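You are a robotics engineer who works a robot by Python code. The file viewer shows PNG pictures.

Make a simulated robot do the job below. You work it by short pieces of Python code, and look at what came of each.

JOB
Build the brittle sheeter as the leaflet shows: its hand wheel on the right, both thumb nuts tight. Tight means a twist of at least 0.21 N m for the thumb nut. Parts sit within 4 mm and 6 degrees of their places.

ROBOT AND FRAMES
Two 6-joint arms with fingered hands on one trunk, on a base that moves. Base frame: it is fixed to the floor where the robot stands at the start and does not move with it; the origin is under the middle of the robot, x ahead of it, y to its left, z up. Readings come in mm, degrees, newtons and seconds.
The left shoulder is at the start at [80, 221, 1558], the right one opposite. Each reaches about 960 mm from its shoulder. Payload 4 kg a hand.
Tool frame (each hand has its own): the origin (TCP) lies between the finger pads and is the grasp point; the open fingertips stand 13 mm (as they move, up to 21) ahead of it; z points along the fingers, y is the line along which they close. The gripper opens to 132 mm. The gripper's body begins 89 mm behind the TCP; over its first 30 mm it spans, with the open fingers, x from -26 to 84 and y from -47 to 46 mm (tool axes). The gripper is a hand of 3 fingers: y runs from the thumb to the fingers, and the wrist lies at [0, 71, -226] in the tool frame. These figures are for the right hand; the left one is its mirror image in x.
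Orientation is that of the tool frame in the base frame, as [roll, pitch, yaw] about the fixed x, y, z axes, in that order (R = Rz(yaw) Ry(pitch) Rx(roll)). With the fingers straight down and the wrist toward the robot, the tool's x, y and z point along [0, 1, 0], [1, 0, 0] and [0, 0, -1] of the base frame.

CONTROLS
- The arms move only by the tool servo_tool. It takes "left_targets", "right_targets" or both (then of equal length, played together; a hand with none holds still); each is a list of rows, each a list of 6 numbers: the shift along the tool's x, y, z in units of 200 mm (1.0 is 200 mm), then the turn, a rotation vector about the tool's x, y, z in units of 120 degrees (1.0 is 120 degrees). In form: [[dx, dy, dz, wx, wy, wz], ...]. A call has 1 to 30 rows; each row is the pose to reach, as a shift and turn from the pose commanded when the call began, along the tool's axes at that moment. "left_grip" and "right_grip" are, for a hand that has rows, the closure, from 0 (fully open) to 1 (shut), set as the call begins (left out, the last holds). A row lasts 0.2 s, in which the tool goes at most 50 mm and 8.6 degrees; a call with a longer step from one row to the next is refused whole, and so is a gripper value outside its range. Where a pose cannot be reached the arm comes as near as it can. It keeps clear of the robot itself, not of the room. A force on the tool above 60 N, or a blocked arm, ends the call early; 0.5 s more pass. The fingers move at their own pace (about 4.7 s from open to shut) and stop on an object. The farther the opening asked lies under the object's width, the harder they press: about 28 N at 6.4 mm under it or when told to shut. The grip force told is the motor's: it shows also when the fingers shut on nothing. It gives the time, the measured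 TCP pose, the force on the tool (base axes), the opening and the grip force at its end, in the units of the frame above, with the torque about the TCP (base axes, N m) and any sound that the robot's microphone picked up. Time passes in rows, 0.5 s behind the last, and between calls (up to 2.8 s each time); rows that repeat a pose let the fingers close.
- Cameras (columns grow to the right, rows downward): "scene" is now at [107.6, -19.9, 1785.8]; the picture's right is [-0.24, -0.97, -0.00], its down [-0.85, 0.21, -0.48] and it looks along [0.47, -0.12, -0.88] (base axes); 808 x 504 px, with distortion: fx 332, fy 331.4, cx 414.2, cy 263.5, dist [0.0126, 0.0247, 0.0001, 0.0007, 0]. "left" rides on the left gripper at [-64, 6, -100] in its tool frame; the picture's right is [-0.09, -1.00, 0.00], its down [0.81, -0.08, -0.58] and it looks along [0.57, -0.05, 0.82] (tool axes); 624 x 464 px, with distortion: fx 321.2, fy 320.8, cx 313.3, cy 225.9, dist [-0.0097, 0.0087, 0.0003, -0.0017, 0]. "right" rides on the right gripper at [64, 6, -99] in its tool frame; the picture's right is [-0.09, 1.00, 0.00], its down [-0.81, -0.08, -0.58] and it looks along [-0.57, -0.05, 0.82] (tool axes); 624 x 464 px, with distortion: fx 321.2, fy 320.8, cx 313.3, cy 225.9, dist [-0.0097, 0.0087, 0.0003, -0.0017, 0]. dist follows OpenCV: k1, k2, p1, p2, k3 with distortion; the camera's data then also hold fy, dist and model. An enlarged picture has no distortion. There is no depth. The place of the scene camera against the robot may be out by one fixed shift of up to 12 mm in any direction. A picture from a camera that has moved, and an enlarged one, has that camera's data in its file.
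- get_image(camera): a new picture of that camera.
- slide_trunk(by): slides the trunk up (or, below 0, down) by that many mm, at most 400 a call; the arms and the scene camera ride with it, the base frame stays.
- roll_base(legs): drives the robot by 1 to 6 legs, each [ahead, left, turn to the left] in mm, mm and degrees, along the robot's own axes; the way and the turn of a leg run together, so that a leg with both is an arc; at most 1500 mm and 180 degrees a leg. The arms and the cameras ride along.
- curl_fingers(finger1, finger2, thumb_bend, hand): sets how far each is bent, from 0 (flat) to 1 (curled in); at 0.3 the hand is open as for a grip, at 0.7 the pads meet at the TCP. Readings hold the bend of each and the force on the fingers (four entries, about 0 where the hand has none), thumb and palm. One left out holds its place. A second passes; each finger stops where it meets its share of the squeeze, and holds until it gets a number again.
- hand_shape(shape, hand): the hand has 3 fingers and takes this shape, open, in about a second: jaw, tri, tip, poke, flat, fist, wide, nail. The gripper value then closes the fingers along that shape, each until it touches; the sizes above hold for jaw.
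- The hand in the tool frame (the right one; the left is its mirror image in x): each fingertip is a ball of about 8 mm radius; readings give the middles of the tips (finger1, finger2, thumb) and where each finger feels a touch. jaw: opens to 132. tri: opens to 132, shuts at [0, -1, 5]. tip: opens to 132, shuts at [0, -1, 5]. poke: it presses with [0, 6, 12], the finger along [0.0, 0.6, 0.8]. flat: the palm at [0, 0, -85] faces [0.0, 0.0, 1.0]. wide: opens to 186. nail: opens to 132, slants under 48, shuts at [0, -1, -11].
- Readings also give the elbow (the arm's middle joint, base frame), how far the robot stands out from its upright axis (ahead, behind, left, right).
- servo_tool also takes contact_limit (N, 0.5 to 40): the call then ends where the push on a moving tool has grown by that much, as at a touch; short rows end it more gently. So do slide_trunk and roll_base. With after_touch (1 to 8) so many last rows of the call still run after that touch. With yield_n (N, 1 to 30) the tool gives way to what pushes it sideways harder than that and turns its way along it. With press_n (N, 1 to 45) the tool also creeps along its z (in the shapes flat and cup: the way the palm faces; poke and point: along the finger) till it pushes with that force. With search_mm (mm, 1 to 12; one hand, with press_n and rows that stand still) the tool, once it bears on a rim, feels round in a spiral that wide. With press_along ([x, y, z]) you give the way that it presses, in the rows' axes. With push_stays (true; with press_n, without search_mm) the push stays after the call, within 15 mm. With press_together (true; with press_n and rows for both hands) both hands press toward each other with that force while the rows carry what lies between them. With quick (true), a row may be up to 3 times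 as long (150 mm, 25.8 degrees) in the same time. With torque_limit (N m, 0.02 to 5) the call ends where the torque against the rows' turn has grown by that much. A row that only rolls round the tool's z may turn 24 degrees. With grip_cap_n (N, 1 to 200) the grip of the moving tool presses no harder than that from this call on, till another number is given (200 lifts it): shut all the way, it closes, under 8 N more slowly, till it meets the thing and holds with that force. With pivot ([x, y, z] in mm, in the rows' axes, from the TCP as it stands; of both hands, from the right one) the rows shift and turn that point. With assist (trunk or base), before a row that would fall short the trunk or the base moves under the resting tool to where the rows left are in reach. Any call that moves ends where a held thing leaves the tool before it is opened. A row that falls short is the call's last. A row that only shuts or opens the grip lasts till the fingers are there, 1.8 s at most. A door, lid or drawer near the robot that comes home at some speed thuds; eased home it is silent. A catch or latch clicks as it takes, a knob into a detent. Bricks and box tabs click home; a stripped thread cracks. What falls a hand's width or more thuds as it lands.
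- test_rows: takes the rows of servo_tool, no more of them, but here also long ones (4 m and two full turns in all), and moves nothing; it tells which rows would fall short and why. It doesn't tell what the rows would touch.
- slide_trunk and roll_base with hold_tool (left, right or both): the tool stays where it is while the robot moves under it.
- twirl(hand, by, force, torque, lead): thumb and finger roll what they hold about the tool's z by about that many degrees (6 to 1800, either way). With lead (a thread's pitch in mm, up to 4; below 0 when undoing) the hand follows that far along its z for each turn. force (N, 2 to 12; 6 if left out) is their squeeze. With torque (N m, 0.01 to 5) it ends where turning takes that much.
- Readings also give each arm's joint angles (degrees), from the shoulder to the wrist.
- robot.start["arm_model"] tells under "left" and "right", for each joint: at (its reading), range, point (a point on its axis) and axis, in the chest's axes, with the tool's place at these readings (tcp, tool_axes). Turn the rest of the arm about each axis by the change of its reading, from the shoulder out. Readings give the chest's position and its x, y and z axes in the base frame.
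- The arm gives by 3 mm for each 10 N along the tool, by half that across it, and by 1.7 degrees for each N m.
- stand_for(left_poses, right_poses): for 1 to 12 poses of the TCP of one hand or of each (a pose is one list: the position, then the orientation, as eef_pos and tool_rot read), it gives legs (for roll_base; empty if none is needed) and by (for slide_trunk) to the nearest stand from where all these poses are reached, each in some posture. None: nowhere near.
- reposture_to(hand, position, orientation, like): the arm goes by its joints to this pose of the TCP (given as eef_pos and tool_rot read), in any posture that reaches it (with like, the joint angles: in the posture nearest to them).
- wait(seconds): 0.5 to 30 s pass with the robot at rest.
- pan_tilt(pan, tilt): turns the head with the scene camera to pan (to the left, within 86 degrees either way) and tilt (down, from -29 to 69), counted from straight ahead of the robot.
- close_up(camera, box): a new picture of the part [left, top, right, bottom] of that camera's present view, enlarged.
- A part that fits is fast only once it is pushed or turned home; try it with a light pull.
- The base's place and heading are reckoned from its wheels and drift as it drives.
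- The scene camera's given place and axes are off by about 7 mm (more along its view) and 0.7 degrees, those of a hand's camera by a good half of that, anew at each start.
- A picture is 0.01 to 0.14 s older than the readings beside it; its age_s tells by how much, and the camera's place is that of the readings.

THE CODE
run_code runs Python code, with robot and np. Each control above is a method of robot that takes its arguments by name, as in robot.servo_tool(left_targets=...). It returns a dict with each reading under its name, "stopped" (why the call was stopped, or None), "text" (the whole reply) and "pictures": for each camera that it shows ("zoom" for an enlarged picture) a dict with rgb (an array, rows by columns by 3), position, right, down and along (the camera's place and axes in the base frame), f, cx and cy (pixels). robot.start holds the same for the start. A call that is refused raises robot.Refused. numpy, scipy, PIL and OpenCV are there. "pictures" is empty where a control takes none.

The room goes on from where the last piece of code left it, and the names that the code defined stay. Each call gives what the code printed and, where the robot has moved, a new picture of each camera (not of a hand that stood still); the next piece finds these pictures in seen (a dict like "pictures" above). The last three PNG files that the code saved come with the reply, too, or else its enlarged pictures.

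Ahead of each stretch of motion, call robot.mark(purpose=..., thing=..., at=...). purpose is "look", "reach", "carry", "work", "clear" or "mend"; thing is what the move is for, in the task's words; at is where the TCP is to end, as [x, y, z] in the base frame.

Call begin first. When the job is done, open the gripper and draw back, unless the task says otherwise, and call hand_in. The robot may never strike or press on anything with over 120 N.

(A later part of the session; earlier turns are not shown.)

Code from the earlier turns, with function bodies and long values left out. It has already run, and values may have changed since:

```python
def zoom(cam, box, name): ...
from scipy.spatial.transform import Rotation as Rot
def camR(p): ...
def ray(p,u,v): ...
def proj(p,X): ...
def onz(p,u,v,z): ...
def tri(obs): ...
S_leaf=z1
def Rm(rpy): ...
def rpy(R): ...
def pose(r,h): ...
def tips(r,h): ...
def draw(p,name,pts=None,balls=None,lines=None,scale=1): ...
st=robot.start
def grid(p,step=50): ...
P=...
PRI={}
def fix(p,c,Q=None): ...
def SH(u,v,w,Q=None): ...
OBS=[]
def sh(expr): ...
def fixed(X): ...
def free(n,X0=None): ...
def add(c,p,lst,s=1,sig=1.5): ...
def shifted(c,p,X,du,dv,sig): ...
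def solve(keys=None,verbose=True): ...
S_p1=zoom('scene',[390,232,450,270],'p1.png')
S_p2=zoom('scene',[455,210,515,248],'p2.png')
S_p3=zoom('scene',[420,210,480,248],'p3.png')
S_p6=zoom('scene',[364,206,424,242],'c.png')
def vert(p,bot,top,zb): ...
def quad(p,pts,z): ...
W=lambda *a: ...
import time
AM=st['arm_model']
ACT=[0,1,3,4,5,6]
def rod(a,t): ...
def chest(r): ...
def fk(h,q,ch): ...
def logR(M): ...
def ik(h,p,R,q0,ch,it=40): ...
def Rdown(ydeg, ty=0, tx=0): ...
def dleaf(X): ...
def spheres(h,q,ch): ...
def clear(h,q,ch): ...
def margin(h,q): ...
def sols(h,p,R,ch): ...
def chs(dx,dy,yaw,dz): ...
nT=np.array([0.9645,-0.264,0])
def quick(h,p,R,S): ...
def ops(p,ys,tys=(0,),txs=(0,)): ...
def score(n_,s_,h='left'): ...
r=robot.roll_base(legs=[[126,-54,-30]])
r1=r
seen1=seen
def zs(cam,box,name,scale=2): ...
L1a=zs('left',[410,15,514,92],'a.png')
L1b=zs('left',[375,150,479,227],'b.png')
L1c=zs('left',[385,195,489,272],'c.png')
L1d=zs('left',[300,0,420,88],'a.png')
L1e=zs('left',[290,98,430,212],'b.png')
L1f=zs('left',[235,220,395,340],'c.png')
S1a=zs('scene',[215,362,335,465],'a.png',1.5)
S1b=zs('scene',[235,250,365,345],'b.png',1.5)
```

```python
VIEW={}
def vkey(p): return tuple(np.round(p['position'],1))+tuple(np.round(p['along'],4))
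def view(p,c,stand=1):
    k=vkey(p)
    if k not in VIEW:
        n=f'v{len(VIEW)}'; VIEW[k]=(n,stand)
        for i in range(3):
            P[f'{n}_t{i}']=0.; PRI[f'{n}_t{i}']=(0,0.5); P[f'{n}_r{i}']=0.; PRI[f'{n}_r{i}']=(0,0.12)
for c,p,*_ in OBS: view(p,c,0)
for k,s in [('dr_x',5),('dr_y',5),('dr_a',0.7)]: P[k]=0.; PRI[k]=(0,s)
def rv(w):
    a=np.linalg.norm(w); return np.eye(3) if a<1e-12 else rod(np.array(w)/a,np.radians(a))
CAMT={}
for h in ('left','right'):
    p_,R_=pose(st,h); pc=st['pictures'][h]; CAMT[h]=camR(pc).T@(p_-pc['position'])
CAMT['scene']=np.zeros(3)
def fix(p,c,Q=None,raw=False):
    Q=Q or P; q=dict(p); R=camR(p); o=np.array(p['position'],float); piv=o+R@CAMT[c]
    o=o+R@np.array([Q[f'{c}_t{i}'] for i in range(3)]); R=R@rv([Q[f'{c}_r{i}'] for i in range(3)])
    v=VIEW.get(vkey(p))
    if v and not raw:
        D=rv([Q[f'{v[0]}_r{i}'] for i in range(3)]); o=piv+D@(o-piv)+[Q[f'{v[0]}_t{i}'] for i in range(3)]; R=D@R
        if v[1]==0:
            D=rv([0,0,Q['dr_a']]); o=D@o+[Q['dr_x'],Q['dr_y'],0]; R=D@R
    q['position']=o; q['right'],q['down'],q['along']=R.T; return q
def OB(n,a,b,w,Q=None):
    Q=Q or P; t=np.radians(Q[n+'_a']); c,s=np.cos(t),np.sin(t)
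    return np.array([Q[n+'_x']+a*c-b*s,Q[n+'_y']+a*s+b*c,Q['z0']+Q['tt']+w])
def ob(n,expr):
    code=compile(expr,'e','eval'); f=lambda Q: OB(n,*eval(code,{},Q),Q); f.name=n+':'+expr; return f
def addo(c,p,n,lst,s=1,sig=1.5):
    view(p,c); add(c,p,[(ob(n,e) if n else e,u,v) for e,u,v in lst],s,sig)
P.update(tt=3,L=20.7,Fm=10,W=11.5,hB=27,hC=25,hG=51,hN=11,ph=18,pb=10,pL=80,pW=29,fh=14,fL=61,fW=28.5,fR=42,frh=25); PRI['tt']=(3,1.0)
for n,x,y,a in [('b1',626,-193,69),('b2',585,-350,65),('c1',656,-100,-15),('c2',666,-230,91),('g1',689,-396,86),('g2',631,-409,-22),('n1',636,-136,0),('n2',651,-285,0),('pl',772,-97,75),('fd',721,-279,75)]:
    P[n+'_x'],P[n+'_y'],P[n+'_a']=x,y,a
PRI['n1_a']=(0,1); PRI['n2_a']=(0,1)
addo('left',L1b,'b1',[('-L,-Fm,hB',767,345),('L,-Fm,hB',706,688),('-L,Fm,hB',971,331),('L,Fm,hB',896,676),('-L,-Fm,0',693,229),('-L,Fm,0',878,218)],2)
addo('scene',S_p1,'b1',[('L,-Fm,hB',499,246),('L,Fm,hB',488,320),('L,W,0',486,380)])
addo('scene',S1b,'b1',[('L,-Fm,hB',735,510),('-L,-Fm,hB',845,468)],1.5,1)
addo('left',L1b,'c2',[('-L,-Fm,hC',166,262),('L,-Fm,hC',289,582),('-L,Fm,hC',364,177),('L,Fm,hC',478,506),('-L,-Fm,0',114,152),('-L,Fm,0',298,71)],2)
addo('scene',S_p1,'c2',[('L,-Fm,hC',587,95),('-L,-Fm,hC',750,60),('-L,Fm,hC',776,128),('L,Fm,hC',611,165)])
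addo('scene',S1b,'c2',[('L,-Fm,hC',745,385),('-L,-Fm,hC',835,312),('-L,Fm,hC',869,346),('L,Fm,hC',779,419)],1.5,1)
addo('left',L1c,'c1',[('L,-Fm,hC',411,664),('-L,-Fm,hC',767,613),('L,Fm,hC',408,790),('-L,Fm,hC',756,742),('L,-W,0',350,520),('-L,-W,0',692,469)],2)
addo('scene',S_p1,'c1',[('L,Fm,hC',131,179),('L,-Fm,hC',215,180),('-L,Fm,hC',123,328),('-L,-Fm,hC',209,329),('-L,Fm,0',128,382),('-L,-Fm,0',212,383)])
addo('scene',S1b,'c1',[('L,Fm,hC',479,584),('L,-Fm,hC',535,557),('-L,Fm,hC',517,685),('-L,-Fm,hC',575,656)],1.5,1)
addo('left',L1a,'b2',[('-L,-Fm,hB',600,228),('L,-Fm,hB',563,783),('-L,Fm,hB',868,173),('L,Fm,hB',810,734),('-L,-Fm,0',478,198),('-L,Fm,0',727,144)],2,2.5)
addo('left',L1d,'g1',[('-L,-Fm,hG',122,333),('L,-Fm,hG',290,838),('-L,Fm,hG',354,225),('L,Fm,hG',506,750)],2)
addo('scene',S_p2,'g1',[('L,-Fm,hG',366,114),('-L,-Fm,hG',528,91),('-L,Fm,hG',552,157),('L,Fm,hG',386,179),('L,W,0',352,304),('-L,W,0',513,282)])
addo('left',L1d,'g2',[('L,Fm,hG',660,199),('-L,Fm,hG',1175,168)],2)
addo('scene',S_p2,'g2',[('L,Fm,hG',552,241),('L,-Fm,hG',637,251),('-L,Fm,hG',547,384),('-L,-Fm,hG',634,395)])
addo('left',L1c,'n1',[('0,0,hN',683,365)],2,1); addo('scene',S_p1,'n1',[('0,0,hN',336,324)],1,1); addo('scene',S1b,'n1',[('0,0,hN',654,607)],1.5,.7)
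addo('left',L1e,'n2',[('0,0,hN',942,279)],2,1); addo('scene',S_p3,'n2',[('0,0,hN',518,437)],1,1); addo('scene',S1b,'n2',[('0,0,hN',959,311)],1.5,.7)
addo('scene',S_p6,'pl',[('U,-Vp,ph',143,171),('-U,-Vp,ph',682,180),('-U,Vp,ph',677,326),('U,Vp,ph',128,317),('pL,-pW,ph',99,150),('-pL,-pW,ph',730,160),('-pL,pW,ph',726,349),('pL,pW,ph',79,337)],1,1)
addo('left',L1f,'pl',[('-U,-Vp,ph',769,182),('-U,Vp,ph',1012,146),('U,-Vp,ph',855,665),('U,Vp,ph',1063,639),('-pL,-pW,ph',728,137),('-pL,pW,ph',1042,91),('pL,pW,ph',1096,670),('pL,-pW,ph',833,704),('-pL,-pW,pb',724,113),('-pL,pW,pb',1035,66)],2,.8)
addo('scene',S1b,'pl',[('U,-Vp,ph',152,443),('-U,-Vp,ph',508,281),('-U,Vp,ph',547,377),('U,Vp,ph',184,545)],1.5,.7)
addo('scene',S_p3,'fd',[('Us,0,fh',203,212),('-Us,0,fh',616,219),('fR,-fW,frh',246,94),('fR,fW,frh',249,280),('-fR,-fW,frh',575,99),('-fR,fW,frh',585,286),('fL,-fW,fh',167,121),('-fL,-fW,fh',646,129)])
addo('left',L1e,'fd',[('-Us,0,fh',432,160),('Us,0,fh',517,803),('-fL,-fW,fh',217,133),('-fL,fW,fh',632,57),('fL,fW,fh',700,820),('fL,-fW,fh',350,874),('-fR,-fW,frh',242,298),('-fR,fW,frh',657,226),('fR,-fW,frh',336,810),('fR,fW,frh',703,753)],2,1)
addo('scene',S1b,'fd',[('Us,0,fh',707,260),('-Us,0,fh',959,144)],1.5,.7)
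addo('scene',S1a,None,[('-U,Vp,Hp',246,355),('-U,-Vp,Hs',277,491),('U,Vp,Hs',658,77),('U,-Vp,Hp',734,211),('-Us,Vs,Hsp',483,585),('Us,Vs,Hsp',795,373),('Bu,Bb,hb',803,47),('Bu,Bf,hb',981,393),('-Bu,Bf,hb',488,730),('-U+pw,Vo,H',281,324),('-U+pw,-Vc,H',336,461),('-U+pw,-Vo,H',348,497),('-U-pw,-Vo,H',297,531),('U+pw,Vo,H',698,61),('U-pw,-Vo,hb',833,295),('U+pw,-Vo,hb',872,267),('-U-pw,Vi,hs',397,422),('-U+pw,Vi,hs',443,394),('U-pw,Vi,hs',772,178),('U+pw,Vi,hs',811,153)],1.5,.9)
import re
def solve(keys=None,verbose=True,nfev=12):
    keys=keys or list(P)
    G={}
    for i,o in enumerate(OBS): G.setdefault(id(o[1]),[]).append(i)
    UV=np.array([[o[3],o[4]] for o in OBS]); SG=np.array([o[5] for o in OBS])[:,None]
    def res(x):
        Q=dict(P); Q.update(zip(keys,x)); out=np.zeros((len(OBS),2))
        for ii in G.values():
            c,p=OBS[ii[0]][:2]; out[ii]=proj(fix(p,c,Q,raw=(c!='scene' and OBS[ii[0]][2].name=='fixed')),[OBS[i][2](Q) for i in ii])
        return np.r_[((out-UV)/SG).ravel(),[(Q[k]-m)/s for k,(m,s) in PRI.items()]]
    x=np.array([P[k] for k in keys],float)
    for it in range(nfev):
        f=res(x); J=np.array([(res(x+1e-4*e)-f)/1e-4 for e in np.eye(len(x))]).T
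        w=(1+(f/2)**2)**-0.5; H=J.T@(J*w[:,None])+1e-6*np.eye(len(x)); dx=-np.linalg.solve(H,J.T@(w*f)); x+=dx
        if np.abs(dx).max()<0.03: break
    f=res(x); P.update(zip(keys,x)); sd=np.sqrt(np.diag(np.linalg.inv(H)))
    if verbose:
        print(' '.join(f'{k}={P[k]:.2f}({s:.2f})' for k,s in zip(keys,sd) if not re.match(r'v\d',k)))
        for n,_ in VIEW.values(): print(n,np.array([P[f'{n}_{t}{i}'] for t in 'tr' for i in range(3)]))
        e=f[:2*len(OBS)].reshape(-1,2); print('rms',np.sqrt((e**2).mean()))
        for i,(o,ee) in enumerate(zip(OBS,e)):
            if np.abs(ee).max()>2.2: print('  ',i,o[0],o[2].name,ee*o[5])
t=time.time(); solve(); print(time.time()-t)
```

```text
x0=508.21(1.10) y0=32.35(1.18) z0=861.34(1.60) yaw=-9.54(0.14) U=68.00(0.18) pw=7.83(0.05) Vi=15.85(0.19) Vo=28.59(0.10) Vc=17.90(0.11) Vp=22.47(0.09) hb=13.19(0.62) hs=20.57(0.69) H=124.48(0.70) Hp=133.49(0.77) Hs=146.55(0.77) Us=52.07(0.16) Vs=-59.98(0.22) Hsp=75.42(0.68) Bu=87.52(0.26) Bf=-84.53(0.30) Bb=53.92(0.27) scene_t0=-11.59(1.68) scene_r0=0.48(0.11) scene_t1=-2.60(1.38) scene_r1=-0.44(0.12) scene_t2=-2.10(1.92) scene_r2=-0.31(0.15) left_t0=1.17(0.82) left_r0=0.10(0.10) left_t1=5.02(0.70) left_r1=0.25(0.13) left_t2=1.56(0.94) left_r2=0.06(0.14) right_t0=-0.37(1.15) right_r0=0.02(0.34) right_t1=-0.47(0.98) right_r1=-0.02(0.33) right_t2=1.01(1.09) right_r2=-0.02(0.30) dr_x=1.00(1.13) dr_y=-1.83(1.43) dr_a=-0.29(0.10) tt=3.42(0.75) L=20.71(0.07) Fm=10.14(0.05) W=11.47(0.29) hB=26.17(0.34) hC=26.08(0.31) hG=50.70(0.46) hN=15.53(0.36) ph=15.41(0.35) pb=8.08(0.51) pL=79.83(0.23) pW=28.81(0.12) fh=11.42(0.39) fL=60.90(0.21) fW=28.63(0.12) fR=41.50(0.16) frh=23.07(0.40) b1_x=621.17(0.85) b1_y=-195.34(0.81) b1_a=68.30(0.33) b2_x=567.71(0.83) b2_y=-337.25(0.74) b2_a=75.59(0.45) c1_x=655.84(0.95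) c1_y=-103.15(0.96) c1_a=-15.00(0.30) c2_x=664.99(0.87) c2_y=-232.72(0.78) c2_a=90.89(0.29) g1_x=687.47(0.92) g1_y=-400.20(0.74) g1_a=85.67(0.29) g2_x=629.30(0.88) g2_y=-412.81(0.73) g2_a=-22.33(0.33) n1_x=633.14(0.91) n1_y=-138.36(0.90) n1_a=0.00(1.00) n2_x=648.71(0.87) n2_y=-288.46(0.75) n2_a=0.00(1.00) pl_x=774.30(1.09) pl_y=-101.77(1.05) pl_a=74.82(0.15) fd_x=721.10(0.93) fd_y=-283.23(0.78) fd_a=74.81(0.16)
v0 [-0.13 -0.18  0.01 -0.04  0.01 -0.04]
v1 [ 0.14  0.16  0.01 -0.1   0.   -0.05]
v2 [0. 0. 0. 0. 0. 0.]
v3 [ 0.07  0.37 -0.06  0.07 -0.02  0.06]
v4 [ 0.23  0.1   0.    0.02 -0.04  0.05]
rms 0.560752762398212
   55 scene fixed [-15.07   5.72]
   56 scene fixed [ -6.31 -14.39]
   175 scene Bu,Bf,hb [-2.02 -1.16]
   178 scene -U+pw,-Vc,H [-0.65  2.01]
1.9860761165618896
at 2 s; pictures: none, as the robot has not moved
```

```python
Lf=fix(S_leaf,'scene'); S1=fix(seen1['scene'],'scene')
print(tri([(Lf,34,65),(fix(S1b,'scene'),698/1.5,581/1.5)]), tri([(Lf,772,51),(S1,475,236.5)]))
z0=P['z0']; zt=z0+P['tt']
BL=onz(Lf,26,461,z0+4); BR=onz(Lf,648,449,z0+4); LTL=onz(Lf,34,65,1120); print(BL,BR,LTL,onz(Lf,772,51,1120))
ch1=chest(r1); print('shoulder',fk('left',r1['left_joint angles'],ch1)[2][1], fk('left',r1['left_joint angles'],ch1)[0])
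def chz(dz): return ch1[0]+[0,0,dz],ch1[1]
def show(n,p,R,dz=0):
    ch=chz(dz); print(n,dz,[(q[ACT].round(0).astype(int).tolist(),round(clear('left',q,ch))) for q in sols('left',p,R,ch)])
for dz in (0,29):
  for ty in (-8,8):
    show(f'b1 {ty}',OB('b1',0,0,27),Rdown(P['b1_a']-90,ty),dz); show(f'b2 {ty}',OB('b2',0,0,27),Rdown(P['b2_a']-90,ty),dz)
yw=P['yaw']
for u in (-68,68):
  for y in (yw+90,yw-90):
    ty=-8 if (u>0)==(y>0) else 8
    for w in (50,185): show(f'place u{u} y{y:.0f} ty{ty} w{w}',SH(u,0,w),Rdown(y,ty))
for ty in (-4,0,4): show(f'plate {ty}',SH(0,0,140),Rdown(yw+180,ty))
show('pl pick',OB('pl',0,0,22),Rdown(P['pl_a']+90)); show('pl pick away',OB('pl',0,0,22),Rdown(P['pl_a']-90))
for n,h in [('g1',50),('g2',50),('c1',27),('c2',27)]:
    for d in (-90,90): show(f'{n} {P[n+"_a"]+d:.0f}',OB(n,0,0,h),Rdown(P[n+'_a']+d))
show('fd',OB('fd',0,0,30),Rdown(75))
for tx in (0,-15,-30):
    show(f'r1 away {tx}',[872,-130,915],Rdown(-15,0,tx)); show(f'r2 away {tx}',[810,-366,915],Rdown(-15,0,tx)); show(f'rp away {tx}',SH(0,0,60),Rdown(yw,0,tx)); show(f'rp away hi {tx}',SH(0,0,170),Rdown(yw,0,tx))
show('r1',[872,-130,915],Rdown(165)); show('r2',[810,-366,915],Rdown(165))
```

```text
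(array([ 512.84, -153.41, 1125.12]), [0.3, 0.3]) (array([ 413.51, -551.51, 1138.68]), [1.0, 1.0])
[ 365.32 -119.65  865.34] [ 272.24 -530.45  865.34] [ 515.65 -154.62 1120.  ] [ 423.01 -566.44 1120.  ]
shoulder [ 285.95   65.78 1558.13] [ 713.42 -385.6  1136.52]
b1 -8 0 []
b2 -8 0 [([-17, 28, 46, 27, -105, 30], 10), ([-17, 28, 46, -153, 105, -150], 10)]
b1 8 0 []
b2 8 0 [([-22, 42, 21, 19, -100, 38], 42), ([-22, 42, 21, -161, 99, -142], 43)]
b1 -8 29 [([-1, 21, 52, 14, -111, 8], 34)]
b2 -8 29 [([-17, 33, 33, 26, -97, 26], 33), ([-17, 33, 33, -154, 97, -154], 33)]
b1 8 29 [([-8, 25, 47, 6, -111, 20], 22)]
b2 8 29 []
place u-68 y80 ty8 w50 0 [([50, -13, 101, 34, -112, 70], 198), ([50, -13, 101, -146, 112, -110], 198)]
place u-68 y80 ty8 w185 0 []
place u-68 y-100 ty-8 w50 0 [([21, -19, 106, -40, -94, -93], 129), ([21, -19, 106, 140, 94, 87], 129)]
place u-68 y-100 ty-8 w185 0 [([21, -18, 128, -43, -111, -109], 179), ([21, -18, 128, 137, 111, 71], 180)]
place u68 y80 ty-8 w50 0 [([23, -28, 112, 41, -80, 79], 60), ([23, -28, 112, -139, 80, -101], 60)]
place u68 y80 ty-8 w185 0 [([23, -28, 135, 41, -97, 94], 68), ([23, -28, 135, -139, 97, -86], 68)]
place u68 y-100 ty8 w50 0 [([-14, -22, 108, -37, -103, -55], 28), ([-14, -22, 108, 143, 103, 125], 28)]
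place u68 y-100 ty8 w185 0 []
plate -4 0 []
plate 0 0 []
plate 4 0 [([28, -36, 131, 9, -56, 172], 158)]
pl pick 0 []
pl pick away 0 []
g1 -4 0 []
g1 176 0 [([-24, 36, 37, -39, -52, -111], 35), ([-24, 36, 37, 141, 52, 69], 35)]
g2 -112 0 []
g2 68 0 [([-17, 32, 43, 41, -63, 101], 33), ([-17, 32, 43, -139, 63, -79], 33)]
c1 -105 0 [([-3, 8, 76, -38, -97, -71], 3), ([-3, 8, 76, 142, 97, 109], 3)]
c1 75 0 [([16, 4, 81, 40, -86, 86], 101), ([16, 4, 81, -140, 86, -94], 101)]
c2 1 0 [([-3, 31, 42, 22, -106, 34], 44), ([-3, 31, 42, -158, 106, -146], 44)]
c2 181 0 [([-14, 9, 75, -33, -58, -123], -34), ([-14, 9, 75, 147, 58, 57], -34)]
fd 0 [([-1, 29, 46, 42, -68, 93], 45), ([-1, 29, 46, -138, 68, -87], 45)]
r1 away 0 0 []
r2 away 0 0 []
rp away 0 0 []
rp away hi 0 0 []
r1 away -15 0 []
r2 away -15 0 []
rp away -15 0 [([22, -22, 112, 0, -115, -1], 90)]
rp away hi -15 0 []
r1 away -30 0 [([12, 35, 40, 1, -85, 4], 122)]
r2 away -30 0 []
rp away -30 0 [([22, -32, 117, 0, -95, -1], 91)]
rp away hi -30 0 [([22, -32, 136, 0, -113, -1], 117)]
r1 0 []
r2 0 []
at 2 s; pictures: none, as the robot has not moved
```

```python
LTL=onz(Lf,34,65,1125)
p1=fix(S_p1,'scene'); lb=fix(L1b,'left'); lc=fix(L1c,'left')
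for sa,sb,lp in [((0,424),(565,433),(1018,450)),((0,439),(565,448),(1053,450))]:
    o,d1=ray(p1,*sa); _,d2=ray(p1,*sb); n=np.cross(d1,d2); o2,d=ray(lb,lp[0]/2,lp[1]/2); X=o2+d*((o-o2)@n)/(d@n); print('rim',X,X@nT,X[2]-zt)
print('b1,b2 n',OB('b1',0,0,0)@nT,OB('b2',0,0,0)@nT,OB('n1',0,0,0)@nT)
from scipy.interpolate import PchipInterpolator, BSpline
from scipy.spatial.transform import Slerp
cur=r1
CMD={h:pose(r1,h) for h in ('left','right')}
def par(R):
    # inverse of Rdown
    a=Rot.from_matrix(Rdown(0).T@R).as_euler('ZYX',degrees=True); return np.array([-a[0],a[1],a[2]])
def mkpath(vias,h='left',step=30,astep=7,blend=40,start=None,ease=True):
    p0,R0=start or CMD[h]; W=[np.r_[p0,par(R0)]]
    for v in vias:
        w=np.r_[v[0],v[1]].astype(float); w[3]+=360*round((W[-1][3]-w[3])/360); W.append(w)
    W=np.array(W); k=step/astep
    dist=lambda d: max(np.linalg.norm(d[:3]),k*np.linalg.norm(d[3:]),1e-6)
    pts=[W[0]]
    for i in range(1,len(W)-1):
        b=vias[i-1][2] if len(vias[i-1])>2 else blend
        a_,c_=W[i-1]-W[i],W[i+1]-W[i]; A=W[i]+a_*min(.5,b/dist(a_)); C=W[i]+c_*min(.5,b/dist(c_))
        for t in np.linspace(0,1,12): pts.append((1-t)**2*A+2*t*(1-t)*W[i]+t*t*C)
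    pts.append(W[-1]); pts=np.array(pts); s=np.r_[0,np.cumsum([dist(d) for d in np.diff(pts,axis=0)])]
    n=1
    while True:
        w=np.array([min(1,(i+1)/2.5,(n-i)/2.5) if ease else 1 for i in range(n)])
        if w.sum()*step>=s[-1]-1e-6: break
        n+=1
    ss=np.cumsum(w)/w.sum()*s[-1]
    out=np.array([np.interp(ss,s,pts[:,j]) for j in range(6)]).T
    return [(o[:3],Rdown(*o[3:])) for o in out]
def check(path,h='left',ch=None,q=None,verbose=False):
    ch=ch or chest(cur); q=np.array(cur[h+'_joint angles']) if q is None else q; worst=[0,999,999,0]
    for i,(p,R) in enumerate(path):
        q2,e=ik(h,p,R,q,ch); cl=clear(h,q2,ch); dq=np.abs(q2-q).max(); q=q2
        lo,hi=np.array(AM[h]['range']).T; m=np.minimum(q-lo,hi-q)[ACT].min()
        worst=[max(worst[0],e),min(worst[1],cl),min(worst[2],m),max(worst[3],dq)]
        if verbose: print(i,p.round(0),par(R).round(0),q[ACT].round(0),f'e={e:.1f} cl={cl:.0f}')
    print(f'rows {len(path)} ik_err {worst[0]:.1f} leaflet {worst[1]:.0f} limit {worst[2]:.1f} maxdq {worst[3]:.0f}'); return q
def rows(path,h='left'):
    p0,R0=CMD[h]; return [np.r_[R0.T@(p-p0)/200,Rot.from_matrix(R0.T@R).as_rotvec(degrees=True)/120].tolist() for p,R in path]
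def brief(r,h='left'):
    p,R=pose(r,h)
    print('t',r['clock'],'stopped',r['stopped'],'| pos',p,'par',par(R),'| err',p-CMD[h][0],np.degrees(logR(R@CMD[h][1].T)))
    print('  F',r[h+'_ft_force'],'M',r[h+'_moment'],'open',r[h+'_opening'],'grip',r[h+'_grip_force'],'ff',r[h+'_finger forces'],'tips',r[h+'_fingertips'])
    print('  q',r[h+'_joint angles'],'chest',r['chest position'])
    for k in r:
        if k not in st and k not in ('pictures',): print('  ',k,r[k])
y2=P['b2_a']-90; R_=Rdown(y2,-8)
G2=OB('b2',0,0,17.5)-9.7*R_[:,2]
path=mkpath([(G2+[25,-10,110],(y2,-8,0)),(G2+[0,0,45],(y2,-8,0))])
q=check(path,ch=chz(29),verbose=True)
path2=mkpath([(G2,(y2,-8,0))],start=path[-1],step=15); q=check(path2,ch=chz(29),q=q,verbose=True)
```

```text
rim [ 597.41 -180.52  871.14] 623.8642747269885 6.382638822234981
rim [ 593.87 -178.64  870.82] 619.9530685953074 6.06433938553846
b1,b2 n 650.686036459329 636.5848391070357 647.1919629526636
0 [ 708. -385. 1126.] [-30.  -0.   0.] [ -14.   72.    2.   11. -109.   15.] e=10.3 cl=214
1 [ 694. -380. 1111.] [-28.  -1.   0.] [ -14.   73.   26.  163. -107. -169.] e=722.3 cl=323
2 [ 676. -374. 1092.] [-25.  -2.   0.] [ -15.   61.   26.  162. -107. -169.] e=666.8 cl=242
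3 [ 658. -368. 1072.] [-23.  -4.   0.] [ -15.   57.   26.  161. -107. -168.] e=664.8 cl=219
4 [ 640. -362. 1053.] [-21.  -5.   0.] [ -15.   55.   26.  158. -107. -168.] e=670.4 cl=207
5 [ 622. -356. 1033.] [-18.  -6.   0.] [ -15.   54.   26.  154. -107. -167.] e=677.2 cl=196
6 [ 605. -350. 1013.] [-16.  -7.   0.] [ -16.   53.   26.  150. -108. -167.] e=684.0 cl=186
7 [ 591. -345.  991.] [-15.  -8.   0.] [ -16.   52.   26.  144. -108. -166.] e=690.5 cl=175
8 [ 580. -341.  967.] [-14.  -8.  -0.] [ -18.   50.   26.  136. -109. -165.] e=695.9 cl=164
9 [ 572. -337.  947.] [-14.  -8.  -0.] [ -20.   50.   26.  125. -111. -163.] e=694.9 cl=153
10 [ 568. -336.  937.] [-14.  -8.  -0.] [ -24.   50.   26.   94. -115. -163.] e=669.3 cl=95
rows 11 ik_err 722.3 leaflet 95 limit 0.0 maxdq 184
0 [ 568. -336.  932.] [-14.  -8.  -0.] [ -34.   65.    2.   27.  -80. -172.] e=575.9 cl=-1
1 [ 568. -336.  921.] [-14.  -8.  -0.] [ -28.   49.   30.   37. -106. -172.] e=606.4 cl=-0
2 [ 568. -336.  908.] [-14.  -8.   0.] [ -29.   59.    3.   35.  -95. -172.] e=587.1 cl=-16
3 [ 568. -336.  897.] [-14.  -8.  -0.] [ -29.   58.    2.   35.  -90. -172.] e=587.1 cl=-13
4 [ 568. -336.  892.] [-14.  -8.  -0.] [ -29.   58.    3.   34.  -96. -172.] e=593.8 cl=-14
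rows 5 ik_err 606.4 leaflet -16 limit 0.0 maxdq 67
at 2 s; pictures: none, as the robot has not moved
```

```python
def ik(h,p,R,q0,ch,it=60):
    q=np.array(q0,float); lo,hi=np.array(AM[h]['range']).T; q[3]=max(q[3],20)
    for k in range(it):
        pp,RR,pts,axs=fk(h,q,ch); e=np.r_[p-pp,200*logR(R@RR.T)]; n=np.linalg.norm(e)
        if n<0.2: break
        J=np.vstack([np.cross(axs[ACT],pp-pts[ACT]).T,200*axs[ACT].T]); lam=50+40*min(n,100)
        dq=np.linalg.solve(J.T@J+lam*np.eye(6),J.T@e)
        blk=((q[ACT]<=lo[ACT]+1e-6)&(dq<0))|((q[ACT]>=hi[ACT]-1e-6)&(dq>0))
        if blk.any(): J[:,blk]=0; dq=np.linalg.solve(J.T@J+lam*np.eye(6),J.T@e)
        m=np.abs(dq).max()
        if m>0.3: dq*=0.3/m
        q[ACT]+=np.degrees(dq); q=np.clip(q,lo,hi)
    return q,n
for j4 in (2,10,17,25,35): print(j4,np.linalg.norm(np.subtract(*fk('left',[0,40,0,j4,0,0,0],ch1)[2][[1,5]])))
s0=(CMD['left'][0]+[0,0,29],CMD['left'][1])
path=mkpath([(G2+[45,-15,130],(y2-4,-6,0),60),(G2+[0,0,40],(y2,-8,0))],start=s0)
q=check(path,ch=chz(29),verbose=True)
path2=mkpath([(G2,(y2,-8,0))],start=path[-1],step=15); q=check(path2,ch=chz(29),q=q,verbose=True)
for yp,u in ((yw+90,68),(yw-90,-68)):
    sg=np.sign(yp)
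    path3=mkpath([(G2+[0,0,45],(y2,-8,0),25),([640,-250,1010],(y2+sg*25,-8,0),70),([640,-60,1060],(yp,-8,0),90),(SH(u,0,195),(yp,-8,0))],start=path2[-1]); check(path3,ch=chz(29),q=q,verbose=True)
```

```text
2 718.1926088419339
10 720.8637527012869
17 720.3260902375823
25 716.4287079195138
35 706.6629506441355
0 [ 708. -385. 1154.] [-30.  -0.   0.] [ -14.   72.    2.   11. -113.   16.] e=0.1 cl=208
1 [ 695. -380. 1135.] [-28.  -1.   0.] [ -14.   70.    2.   12. -112.   17.] e=5.5 cl=192
2 [ 678. -374. 1111.] [-26.  -2.   0.] [ -15.   68.    2.   15. -110.   18.] e=11.8 cl=172
3 [ 661. -368. 1088.] [-24.  -3.   0.] [ -15.   60.   14.   17. -115.   22.] e=19.3 cl=156
4 [ 644. -362. 1064.] [-22.  -4.   0.] [ -15.   55.   20.   20. -115.   24.] e=23.6 cl=142
5 [ 627. -356. 1040.] [-20.  -5.   0.] [ -15.   47.   31.   22. -115.   27.] e=24.4 cl=125
6 [ 612. -351. 1015.] [-18.  -6.   0.] [ -16.   36.   46.   25. -115.   31.] e=17.5 cl=98
7 [ 597. -346.  990.] [-17.  -7.   0.] [ -16.   31.   53.   26. -115.   32.] e=4.4 cl=73
8 [ 584. -341.  963.] [-16.  -7.   0.] [ -16.   29.   52.   27. -112.   32.] e=0.0 cl=55
9 [ 573. -338.  942.] [-15.  -8.   0.] [ -17.   28.   51.   27. -109.   31.] e=0.0 cl=42
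10 [ 568. -336.  932.] [-14.  -8.  -0.] [ -17.   27.   50.   27. -107.   31.] e=0.0 cl=36
rows 11 ik_err 24.4 leaflet 36 limit 0.0 maxdq 16
0 [ 568. -336.  927.] [-14.  -8.  -0.] [ -17.   28.   48.   27. -106.   31.] e=0.2 cl=35
1 [ 568. -336.  918.] [-14.  -8.  -0.] [ -17.   29.   45.   27. -104.   29.] e=0.0 cl=33
2 [ 568. -336.  906.] [-14.  -8.   0.] [ -17.   30.   40.   27. -101.   28.] e=0.0 cl=31
3 [ 568. -336.  897.] [-14.  -8.  -0.] [-17.  31.  36.  26. -99.  27.] e=0.1 cl=31
4 [ 568. -336.  892.] [-14.  -8.  -0.] [-17.  32.  33.  26. -97.  26.] e=0.0 cl=31
rows 5 ik_err 0.2 leaflet 31 limit 8.8 maxdq 5
0 [ 568. -336.  904.] [-14.  -8.  -0.] [ -17.   30.   39.   27. -101.   28.] e=0.0 cl=31
1 [ 569. -334.  927.] [-14.  -8.   0.] [ -16.   27.   48.   27. -106.   31.] e=0.1 cl=35
2 [ 581. -321.  950.] [-10.  -8.   0.] [ -14.   24.   57.   29. -111.   35.] e=0.0 cl=38
3 [ 597. -302.  966.] [-4. -8. -0.] [ -11.   22.   64.   31. -113.   40.] e=0.0 cl=41
4 [ 612. -282.  982.] [ 1. -8. -0.] [  -8.   20.   69.   33. -115.   44.] e=0.0 cl=48
5 [ 626. -261.  997.] [ 8. -8.  0.] [  -5.   18.   75.   35. -115.   49.] e=2.2 cl=58
6 [ 635. -240. 1009.] [15. -8.  0.] [  -2.   16.   80.   37. -115.   55.] e=2.3 cl=68
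7 [ 639. -220. 1017.] [22. -8.  0.] [   1.   13.   85.   39. -115.   60.] e=0.0 cl=79
8 [ 640. -201. 1023.] [29. -8.  0.] [   4.   11.   89.   40. -113.   65.] e=0.0 cl=78
9 [ 640. -182. 1028.] [36. -8.  0.] [   6.    8.   93.   41. -112.   70.] e=0.0 cl=75
10 [ 640. -163. 1033.] [43. -8.  0.] [   8.    6.   97.   42. -110.   74.] e=0.0 cl=72
11 [ 640. -144. 1038.] [49. -8. -0.] [  11.    3.  101.   42. -108.   79.] e=0.0 cl=73
12 [ 640. -126. 1043.] [56. -8.  0.] [  13.    1.  104.   42. -106.   83.] e=0.0 cl=76
13 [ 639. -107. 1048.] [63. -8. -0.] [  16.   -1.  107.   42. -104.   87.] e=0.0 cl=82
14 [ 633.  -87. 1052.] [70. -8. -0.] [  18.   -4.  111.   42. -102.   91.] e=0.0 cl=86
15 [ 616.  -66. 1057.] [77. -8.  0.] [  21.   -8.  116.   41. -100.   94.] e=0.0 cl=84
16 [ 590.  -53. 1058.] [80. -8.  0.] [ 22. -13. 121.  41. -98.  95.] e=0.0 cl=77
17 [ 561.  -46. 1058.] [80. -8.  0.] [ 22. -18. 125.  41. -98.  95.] e=0.0 cl=69
18 [ 532.  -41. 1057.] [80. -8.  0.] [ 23. -23. 128.  41. -97.  94.] e=0.0 cl=64
19 [ 509.  -37. 1057.] [80. -8.  0.] [ 23. -27. 131.  40. -95.  92.] e=0.0 cl=65
20 [ 497.  -35. 1056.] [80. -8.  0.] [ 23. -29. 132.  40. -95.  92.] e=0.0 cl=68
rows 21 ik_err 2.3 leaflet 31 limit 0.0 maxdq 9
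0 [ 568. -336.  904.] [-14.  -8.  -0.] [ -17.   30.   39.   27. -101.   28.] e=0.0 cl=31
1 [ 569. -334.  927.] [-15.  -8.  -0.] [ -17.   28.   48.   27. -106.   30.] e=0.0 cl=35
2 [ 581. -321.  950.] [-19.  -8.  -0.] [ -15.   26.   54.   25. -113.   27.] e=0.0 cl=43
3 [ 597. -302.  966.] [-24.  -8.   0.] [ -13.   27.   54.   21. -115.   20.] e=14.2 cl=49
4 [ 612. -283.  982.] [-30.  -8.   0.] [ -11.   33.   44.   16. -115.   11.] e=34.0 cl=71
5 [ 625. -261.  997.] [-36.  -8.   0.] [  -9.   47.   20.    9. -115.   -0.] e=44.7 cl=133
6 [ 634. -238. 1009.] [-43.  -8.   0.] [  -7.   56.    2.    3. -110.   -9.] e=49.7 cl=140
7 [ 639. -216. 1018.] [-50.  -8.  -0.] [  -6.   56.    2.   -3. -111.  -17.] e=56.9 cl=140
8 [ 640. -194. 1025.] [-57.  -8.   0.] [  -5.   56.    2.   -8. -112.  -25.] e=65.1 cl=139
9 [ 640. -173. 1030.] [-64.  -8.   0.] [  -4.   56.    2.  -14. -113.  -32.] e=74.0 cl=138
10 [ 640. -151. 1036.] [-71.  -8.   0.] [  -3.   56.    2.  -19. -113.  -40.] e=83.5 cl=138
11 [ 640. -129. 1042.] [-78.  -8.   0.] [  -2.   56.    2.  -23. -112.  -47.] e=93.5 cl=140
12 [ 639. -106. 1047.] [-84.  -8.   0.] [   1.    6.   97.  -33. -115.  -73.] e=54.2 cl=75
13 [ 633.  -78. 1053.] [-91.  -8.   0.] [   2.    4.  101.  -37. -115.  -82.] e=41.0 cl=95
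14 [ 623.  -50. 1056.] [-95.  -8.   0.] [   4.    1.  105.  -39. -115.  -89.] e=29.6 cl=105
15 [ 610.  -24. 1058.] [-98.  -8.   0.] [   6.   -2.  109.  -41. -115.  -94.] e=20.4 cl=115
16 [ 594.    1. 1058.] [-99.  -8.   0.] [   8.   -5.  112.  -42. -115.  -97.] e=13.1 cl=126
17 [ 576.   24. 1058.] [-100.   -8.    0.] [  10.   -8.  116.  -43. -115.  -99.] e=6.9 cl=139
18 [ 559.   48. 1058.] [-100.   -8.    0.] [  13.  -10.  118.  -43. -115. -101.] e=0.0 cl=150
19 [ 541.   71. 1057.] [-100.   -8.    0.] [  16.  -14.  122.  -43. -112. -103.] e=0.0 cl=164
20 [ 527.   90. 1057.] [-100.   -8.    0.] [  20.  -17.  124.  -43. -110. -105.] e=0.0 cl=176
21 [ 519.   99. 1056.] [-100.   -8.    0.] [  21.  -18.  125.  -43. -108. -106.] e=0.0 cl=183
rows 22 ik_err 93.5 leaflet 31 limit 0.0 maxdq 95
at 2 s; pictures: none, as the robot has not moved
```

```python
LOG=[]
def go(path,h='left',grip=None,**kw):
    global cur
    a={h+'_targets':rows(path,h)}
    if grip is not None: a[h+'_grip']=float(grip)
    r=robot.servo_tool(**a,**kw); cur=r; LOG.append(r)
    CMD[h]=(path[-1][0].copy(),path[-1][1].copy()); brief(r,h)
    p,R=pose(r,h)
    if r['stopped'] or kw.get('press_n') or kw.get('yield_n'): CMD[h]=(p,R)
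    else: CMD[h]=(0.5*(p+CMD[h][0]), rv(0.5*np.degrees(logR(R@CMD[h][1].T)))@CMD[h][1])
    return r
def op(mm): return 1-mm/132
robot.mark(purpose='reach',thing='lower bearing block',at=G2.round(0).tolist())
cur=robot.slide_trunk(by=29); CMD={h:pose(cur,h) for h in CMD}; brief(cur); print(cur['trunk travel left (down, up)'])
path=mkpath([(G2+[65,-22,150],(y2-6,-5,-8),70),(G2+[0,0,42],(y2,-8,0))],step=25)
q=check(path,verbose=True)
print(robot.test_rows(left_targets=rows(path))['text'])
```

```text
t 3.6 stopped None | pos [ 714.5 -387.2 1163.3] par [-30.7   0.3   0.4] | err [0. 0. 0.] [0. 0. 0.]
  F [0.0, 0.8, -0.5] M [0.0, -0.02, -0.01] open 131.7 grip 0.1 ff [0.1, 0.0, 0.1, 0.0, 0.0, 0.1] tips [[-11.6, 74.0, 5.1], [11.2, 74.1, 5.0], [-0.3, -74.8, 5.3]]
  q [-14.3, 73.1, 0.0, 2.1, 10.0, -114.2, 15.2] chest [106.4, -85.3, 1587.1]
[-840.0, 0.0]
0 [ 709. -385. 1155.] [-30.  -0.  -0.] [ -14.   72.    2.   11. -113.   16.] e=0.4 cl=209
1 [ 699. -381. 1140.] [-29.  -1.  -1.] [ -15.   71.    2.   12. -112.   17.] e=7.1 cl=196
2 [ 685. -377. 1120.] [-27.  -2.  -3.] [ -15.   69.    2.   13. -110.   18.] e=15.3 cl=181
3 [ 672. -372. 1100.] [-25.  -2.  -4.] [ -15.   60.   17.   15. -115.   22.] e=24.4 cl=169
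4 [ 659. -367. 1080.] [-24.  -3.  -5.] [ -16.   54.   25.   17. -115.   24.] e=29.3 cl=157
5 [ 646. -363. 1060.] [-22.  -4.  -6.] [ -16.   44.   41.   19. -115.   28.] e=29.2 cl=135
6 [ 633. -358. 1040.] [-21.  -5.  -6.] [ -16.   35.   54.   21. -115.   31.] e=21.5 cl=100
7 [ 620. -354. 1020.] [-19.  -6.  -6.] [ -17.   31.   58.   22. -115.   32.] e=11.9 cl=86
8 [ 608. -349.  999.] [-18.  -6.  -5.] [ -17.   29.   58.   23. -115.   32.] e=2.3 cl=74
9 [ 595. -345.  979.] [-17.  -7.  -3.] [ -17.   28.   56.   25. -113.   32.] e=0.0 cl=62
10 [ 583. -341.  958.] [-16.  -7.  -2.] [ -17.   28.   54.   26. -111.   32.] e=0.0 cl=50
11 [ 573. -338.  942.] [-15.  -8.  -1.] [ -17.   27.   51.   27. -108.   31.] e=0.0 cl=42
12 [ 568. -336.  934.] [-14.  -8.  -0.] [ -17.   27.   50.   27. -107.   31.] e=0.0 cl=37
rows 13 ik_err 29.3 leaflet 37 limit 0.0 maxdq 16
left hand would fall short: row 1, 2, 3, 4, 5, 6, 7, 8, 9, 10, 11, 12, 13 (row 1: joint 3, 5 at its end (1 is at the shoulder); short by 5.0 mm and 1.0 degrees; another posture of the arm reaches the last pose; with assist the robot looks for a place from which the rows are in reach)
left fingertips at the last pose, as now bent (base frame): [[635.0, -364.0, 933.0], [641.0, -341.0, 929.0], [494.0, -316.0, 932.0]]
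at 4 s; pictures: scene, right, left
```

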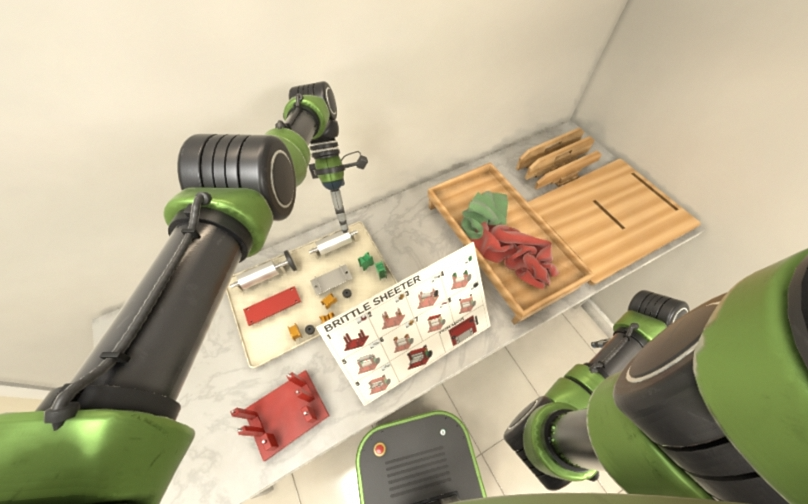

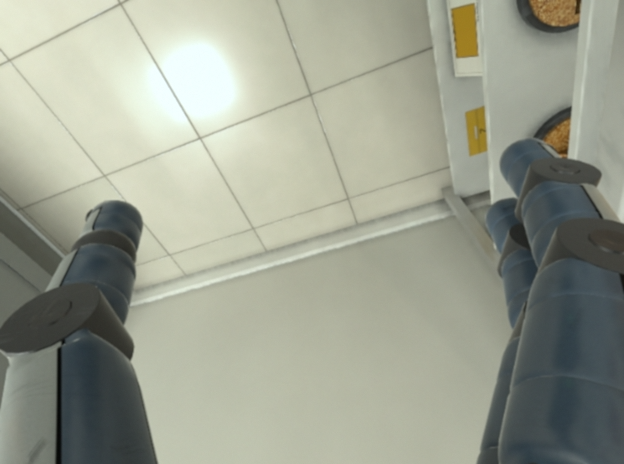

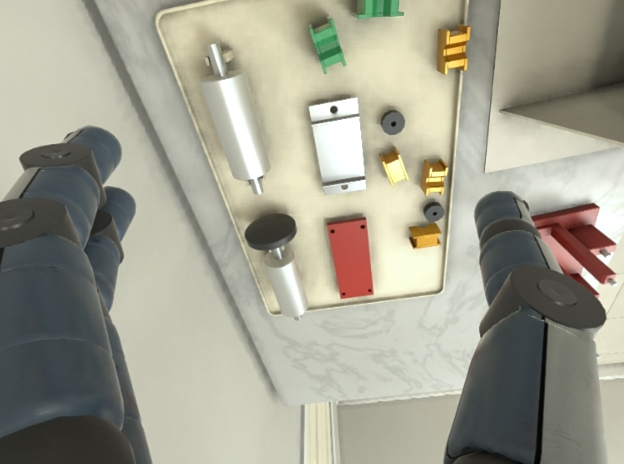

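```python
ch=chest(cur); qa=np.array(cur['left_joint angles']); qb=q.copy()
print('gusset tip',onz(fix(seen['left'],'left'),499,110,z0+3))
for t in np.linspace(0,1,6):
    qq=qa+t*(qb-qa); p,R,_,_=fk('left',qq,ch); print(t,p,par(R),clear('left',qq,ch))
qm=qa+0.5*(qb-qa); p,R,_,_=fk('left',qm,ch); R=Rot.from_matrix(R).as_matrix()
cur=robot.reposture_to(hand='left',position=p.tolist(),orientation=rpy(R).tolist(),like=qm.tolist()); CMD['left']=(p,R); brief(cur)
path=mkpath([(G2+[15,-6,75],(y2-1,-8,-4),40),(G2+[0,0,40],(y2,-8,0))],step=14)
q=check(path,verbose=True)
tr_=robot.test_rows(left_targets=rows(path))['text']; print(tr_)
if 'short' not in tr_: go(path,grip=op(48))
```

```text
gusset tip [ 527.03 -241.62  864.34]
0.0 [ 712.56 -384.21 1164.97] [-30.68   0.08   0.21] 215.47243359775067
0.2 [ 695.13 -387.46 1108.27] [-27.57  -1.51  -0.48] 183.2990688602901
0.4 [ 671.29 -383.89 1055.49] [-24.39  -3.15  -0.86] 156.9396236223967
0.6000000000000001 [ 641.64 -373.77 1008.01] [-21.14  -4.8   -0.91] 122.8514900681551
0.8 [ 606.94 -357.58  967.1 ] [-17.82  -6.43  -0.62] 82.85633790251927
1.0 [ 568.04 -335.94  933.87] [-14.41  -8.    -0.  ] 37.306695324238014
t 5.4 stopped None | pos [ 658.1 -382.1 1029.3] par [-23.2  -3.9  -0.9] | err [ 0.96 -2.48 -1.7 ] [ 0.08 -0.01 -0.42]
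  F [0.5, 0.0, 0.2] M [0.01, -0.01, -0.01] open 131.7 grip 0.1 ff [0.1, 0.0, 0.0, 0.0, 0.0, 0.1] tips [[-11.6, 74.0, 5.1], [11.2, 74.1, 5.0], [-0.3, -74.8, 5.3]]
  q [-15.6, 49.9, 0.0, 26.4, 18.6, -110.9, 23.0] chest [105.9, -85.2, 1587.4]
0 [ 653. -378. 1028.] [-22.  -4.  -1.] [ -16.   48.   29.   19. -112.   24.] e=0.0 cl=134
1 [ 646. -374. 1021.] [-22.  -5.  -1.] [ -16.   45.   35.   20. -113.   25.] e=0.1 cl=125
2 [ 636. -369. 1013.] [-21.  -5.  -2.] [ -16.   41.   40.   21. -114.   27.] e=0.0 cl=114
3 [ 626. -364. 1004.] [-20.  -6.  -2.] [ -16.   38.   45.   22. -114.   28.] e=0.0 cl=103
4 [ 617. -359.  996.] [-19.  -6.  -3.] [ -16.   35.   49.   23. -114.   30.] e=0.0 cl=90
5 [ 607. -354.  987.] [-18.  -7.  -3.] [ -16.   32.   52.   24. -113.   31.] e=0.0 cl=77
6 [ 598. -349.  979.] [-17.  -7.  -3.] [ -16.   29.   54.   25. -112.   32.] e=0.0 cl=65
7 [ 589. -345.  969.] [-16.  -8.  -3.] [ -17.   28.   56.   26. -111.   32.] e=0.0 cl=55
8 [ 581. -341.  959.] [-15.  -8.  -3.] [ -17.   26.   56.   26. -110.   32.] e=0.2 cl=48
9 [ 574. -338.  947.] [-15.  -8.  -2.] [ -17.   27.   53.   27. -109.   32.] e=0.0 cl=42
10 [ 570. -337.  937.] [-15.  -8.  -1.] [ -17.   27.   50.   27. -107.   31.] e=0.0 cl=39
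11 [ 568. -336.  932.] [-14.  -8.  -0.] [ -17.   28.   49.   27. -107.   31.] e=0.2 cl=37
rows 12 ik_err 0.2 leaflet 37 limit 1.2 maxdq 6
every row is in reach
left fingertips at the last pose, as now bent (base frame): [[637.0, -367.0, 929.0], [643.0, -344.0, 925.0], [495.0, -318.0, 928.0]]
t 9.0 stopped None | pos [ 567.1 -335.7  932.2] par [-14.6  -7.9  -0. ] | err [-0.94  0.24  0.33] [ 0.1  -0.03 -0.19]
  F [-0.6, 0.4, 0.2] M [0.02, -0.02, 0.0] open 47.6 grip 0.0 ff [0.0, 0.0, 0.0, 0.1, 0.0, 0.1] tips [[-12.3, 31.3, 5.9], [11.7, 31.0, 4.5], [0.2, -32.7, 4.1]]
  q [-16.8, 26.9, 0.0, 50.0, 27.2, -107.2, 31.0] chest [105.4, -84.4, 1587.7]
   left joints allow a turn about the tool's z of [210.0, -130.0]
at 9 s; pictures: scene, left
```

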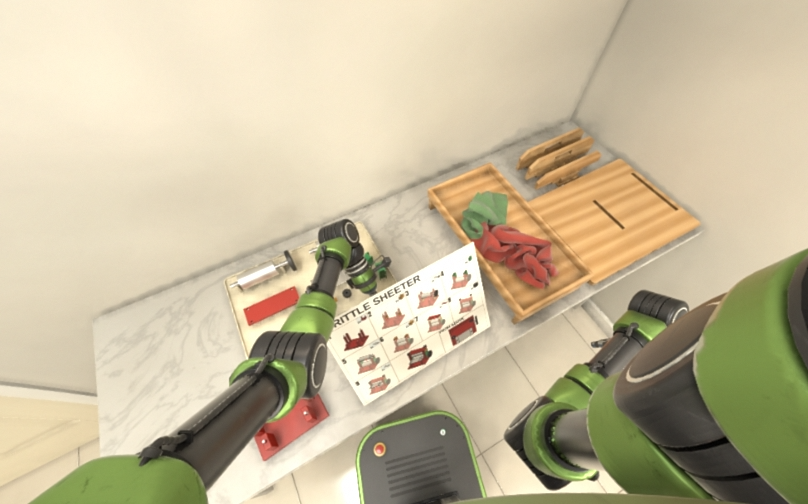

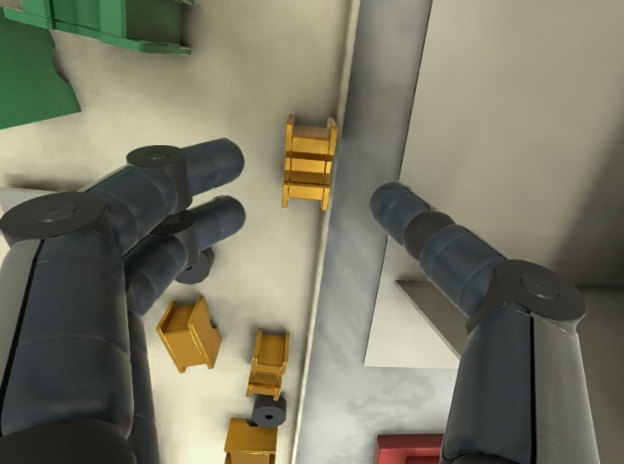

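```python
r2=cur
def blockpts(n,h): return [OB(n,a*P['L'],b*P['Fm'],P[h]) for a in (-1,1) for b in (-1,1)]
def zp(cam,box,name,pts=None,lines=None,balls=None,scale=2):
    p=robot.close_up(camera=cam,box=[int(round(b)) for b in box])['pictures']['zoom']; draw(fix(p,cam),name,pts=pts,lines=lines,balls=balls,scale=scale); return p
L2a=zp('left',[205,105,415,255],'a.png',pts=blockpts('b2','hB'),balls=tips(cur,'left'))
L2b=zp('left',[130,285,330,432],'b.png',pts=blockpts('b1','hB')+blockpts('c2','hC')+[OB('n1',0,0,P['hN'])])
```

```text
at 9 s; pictures: a.png, b.png
```

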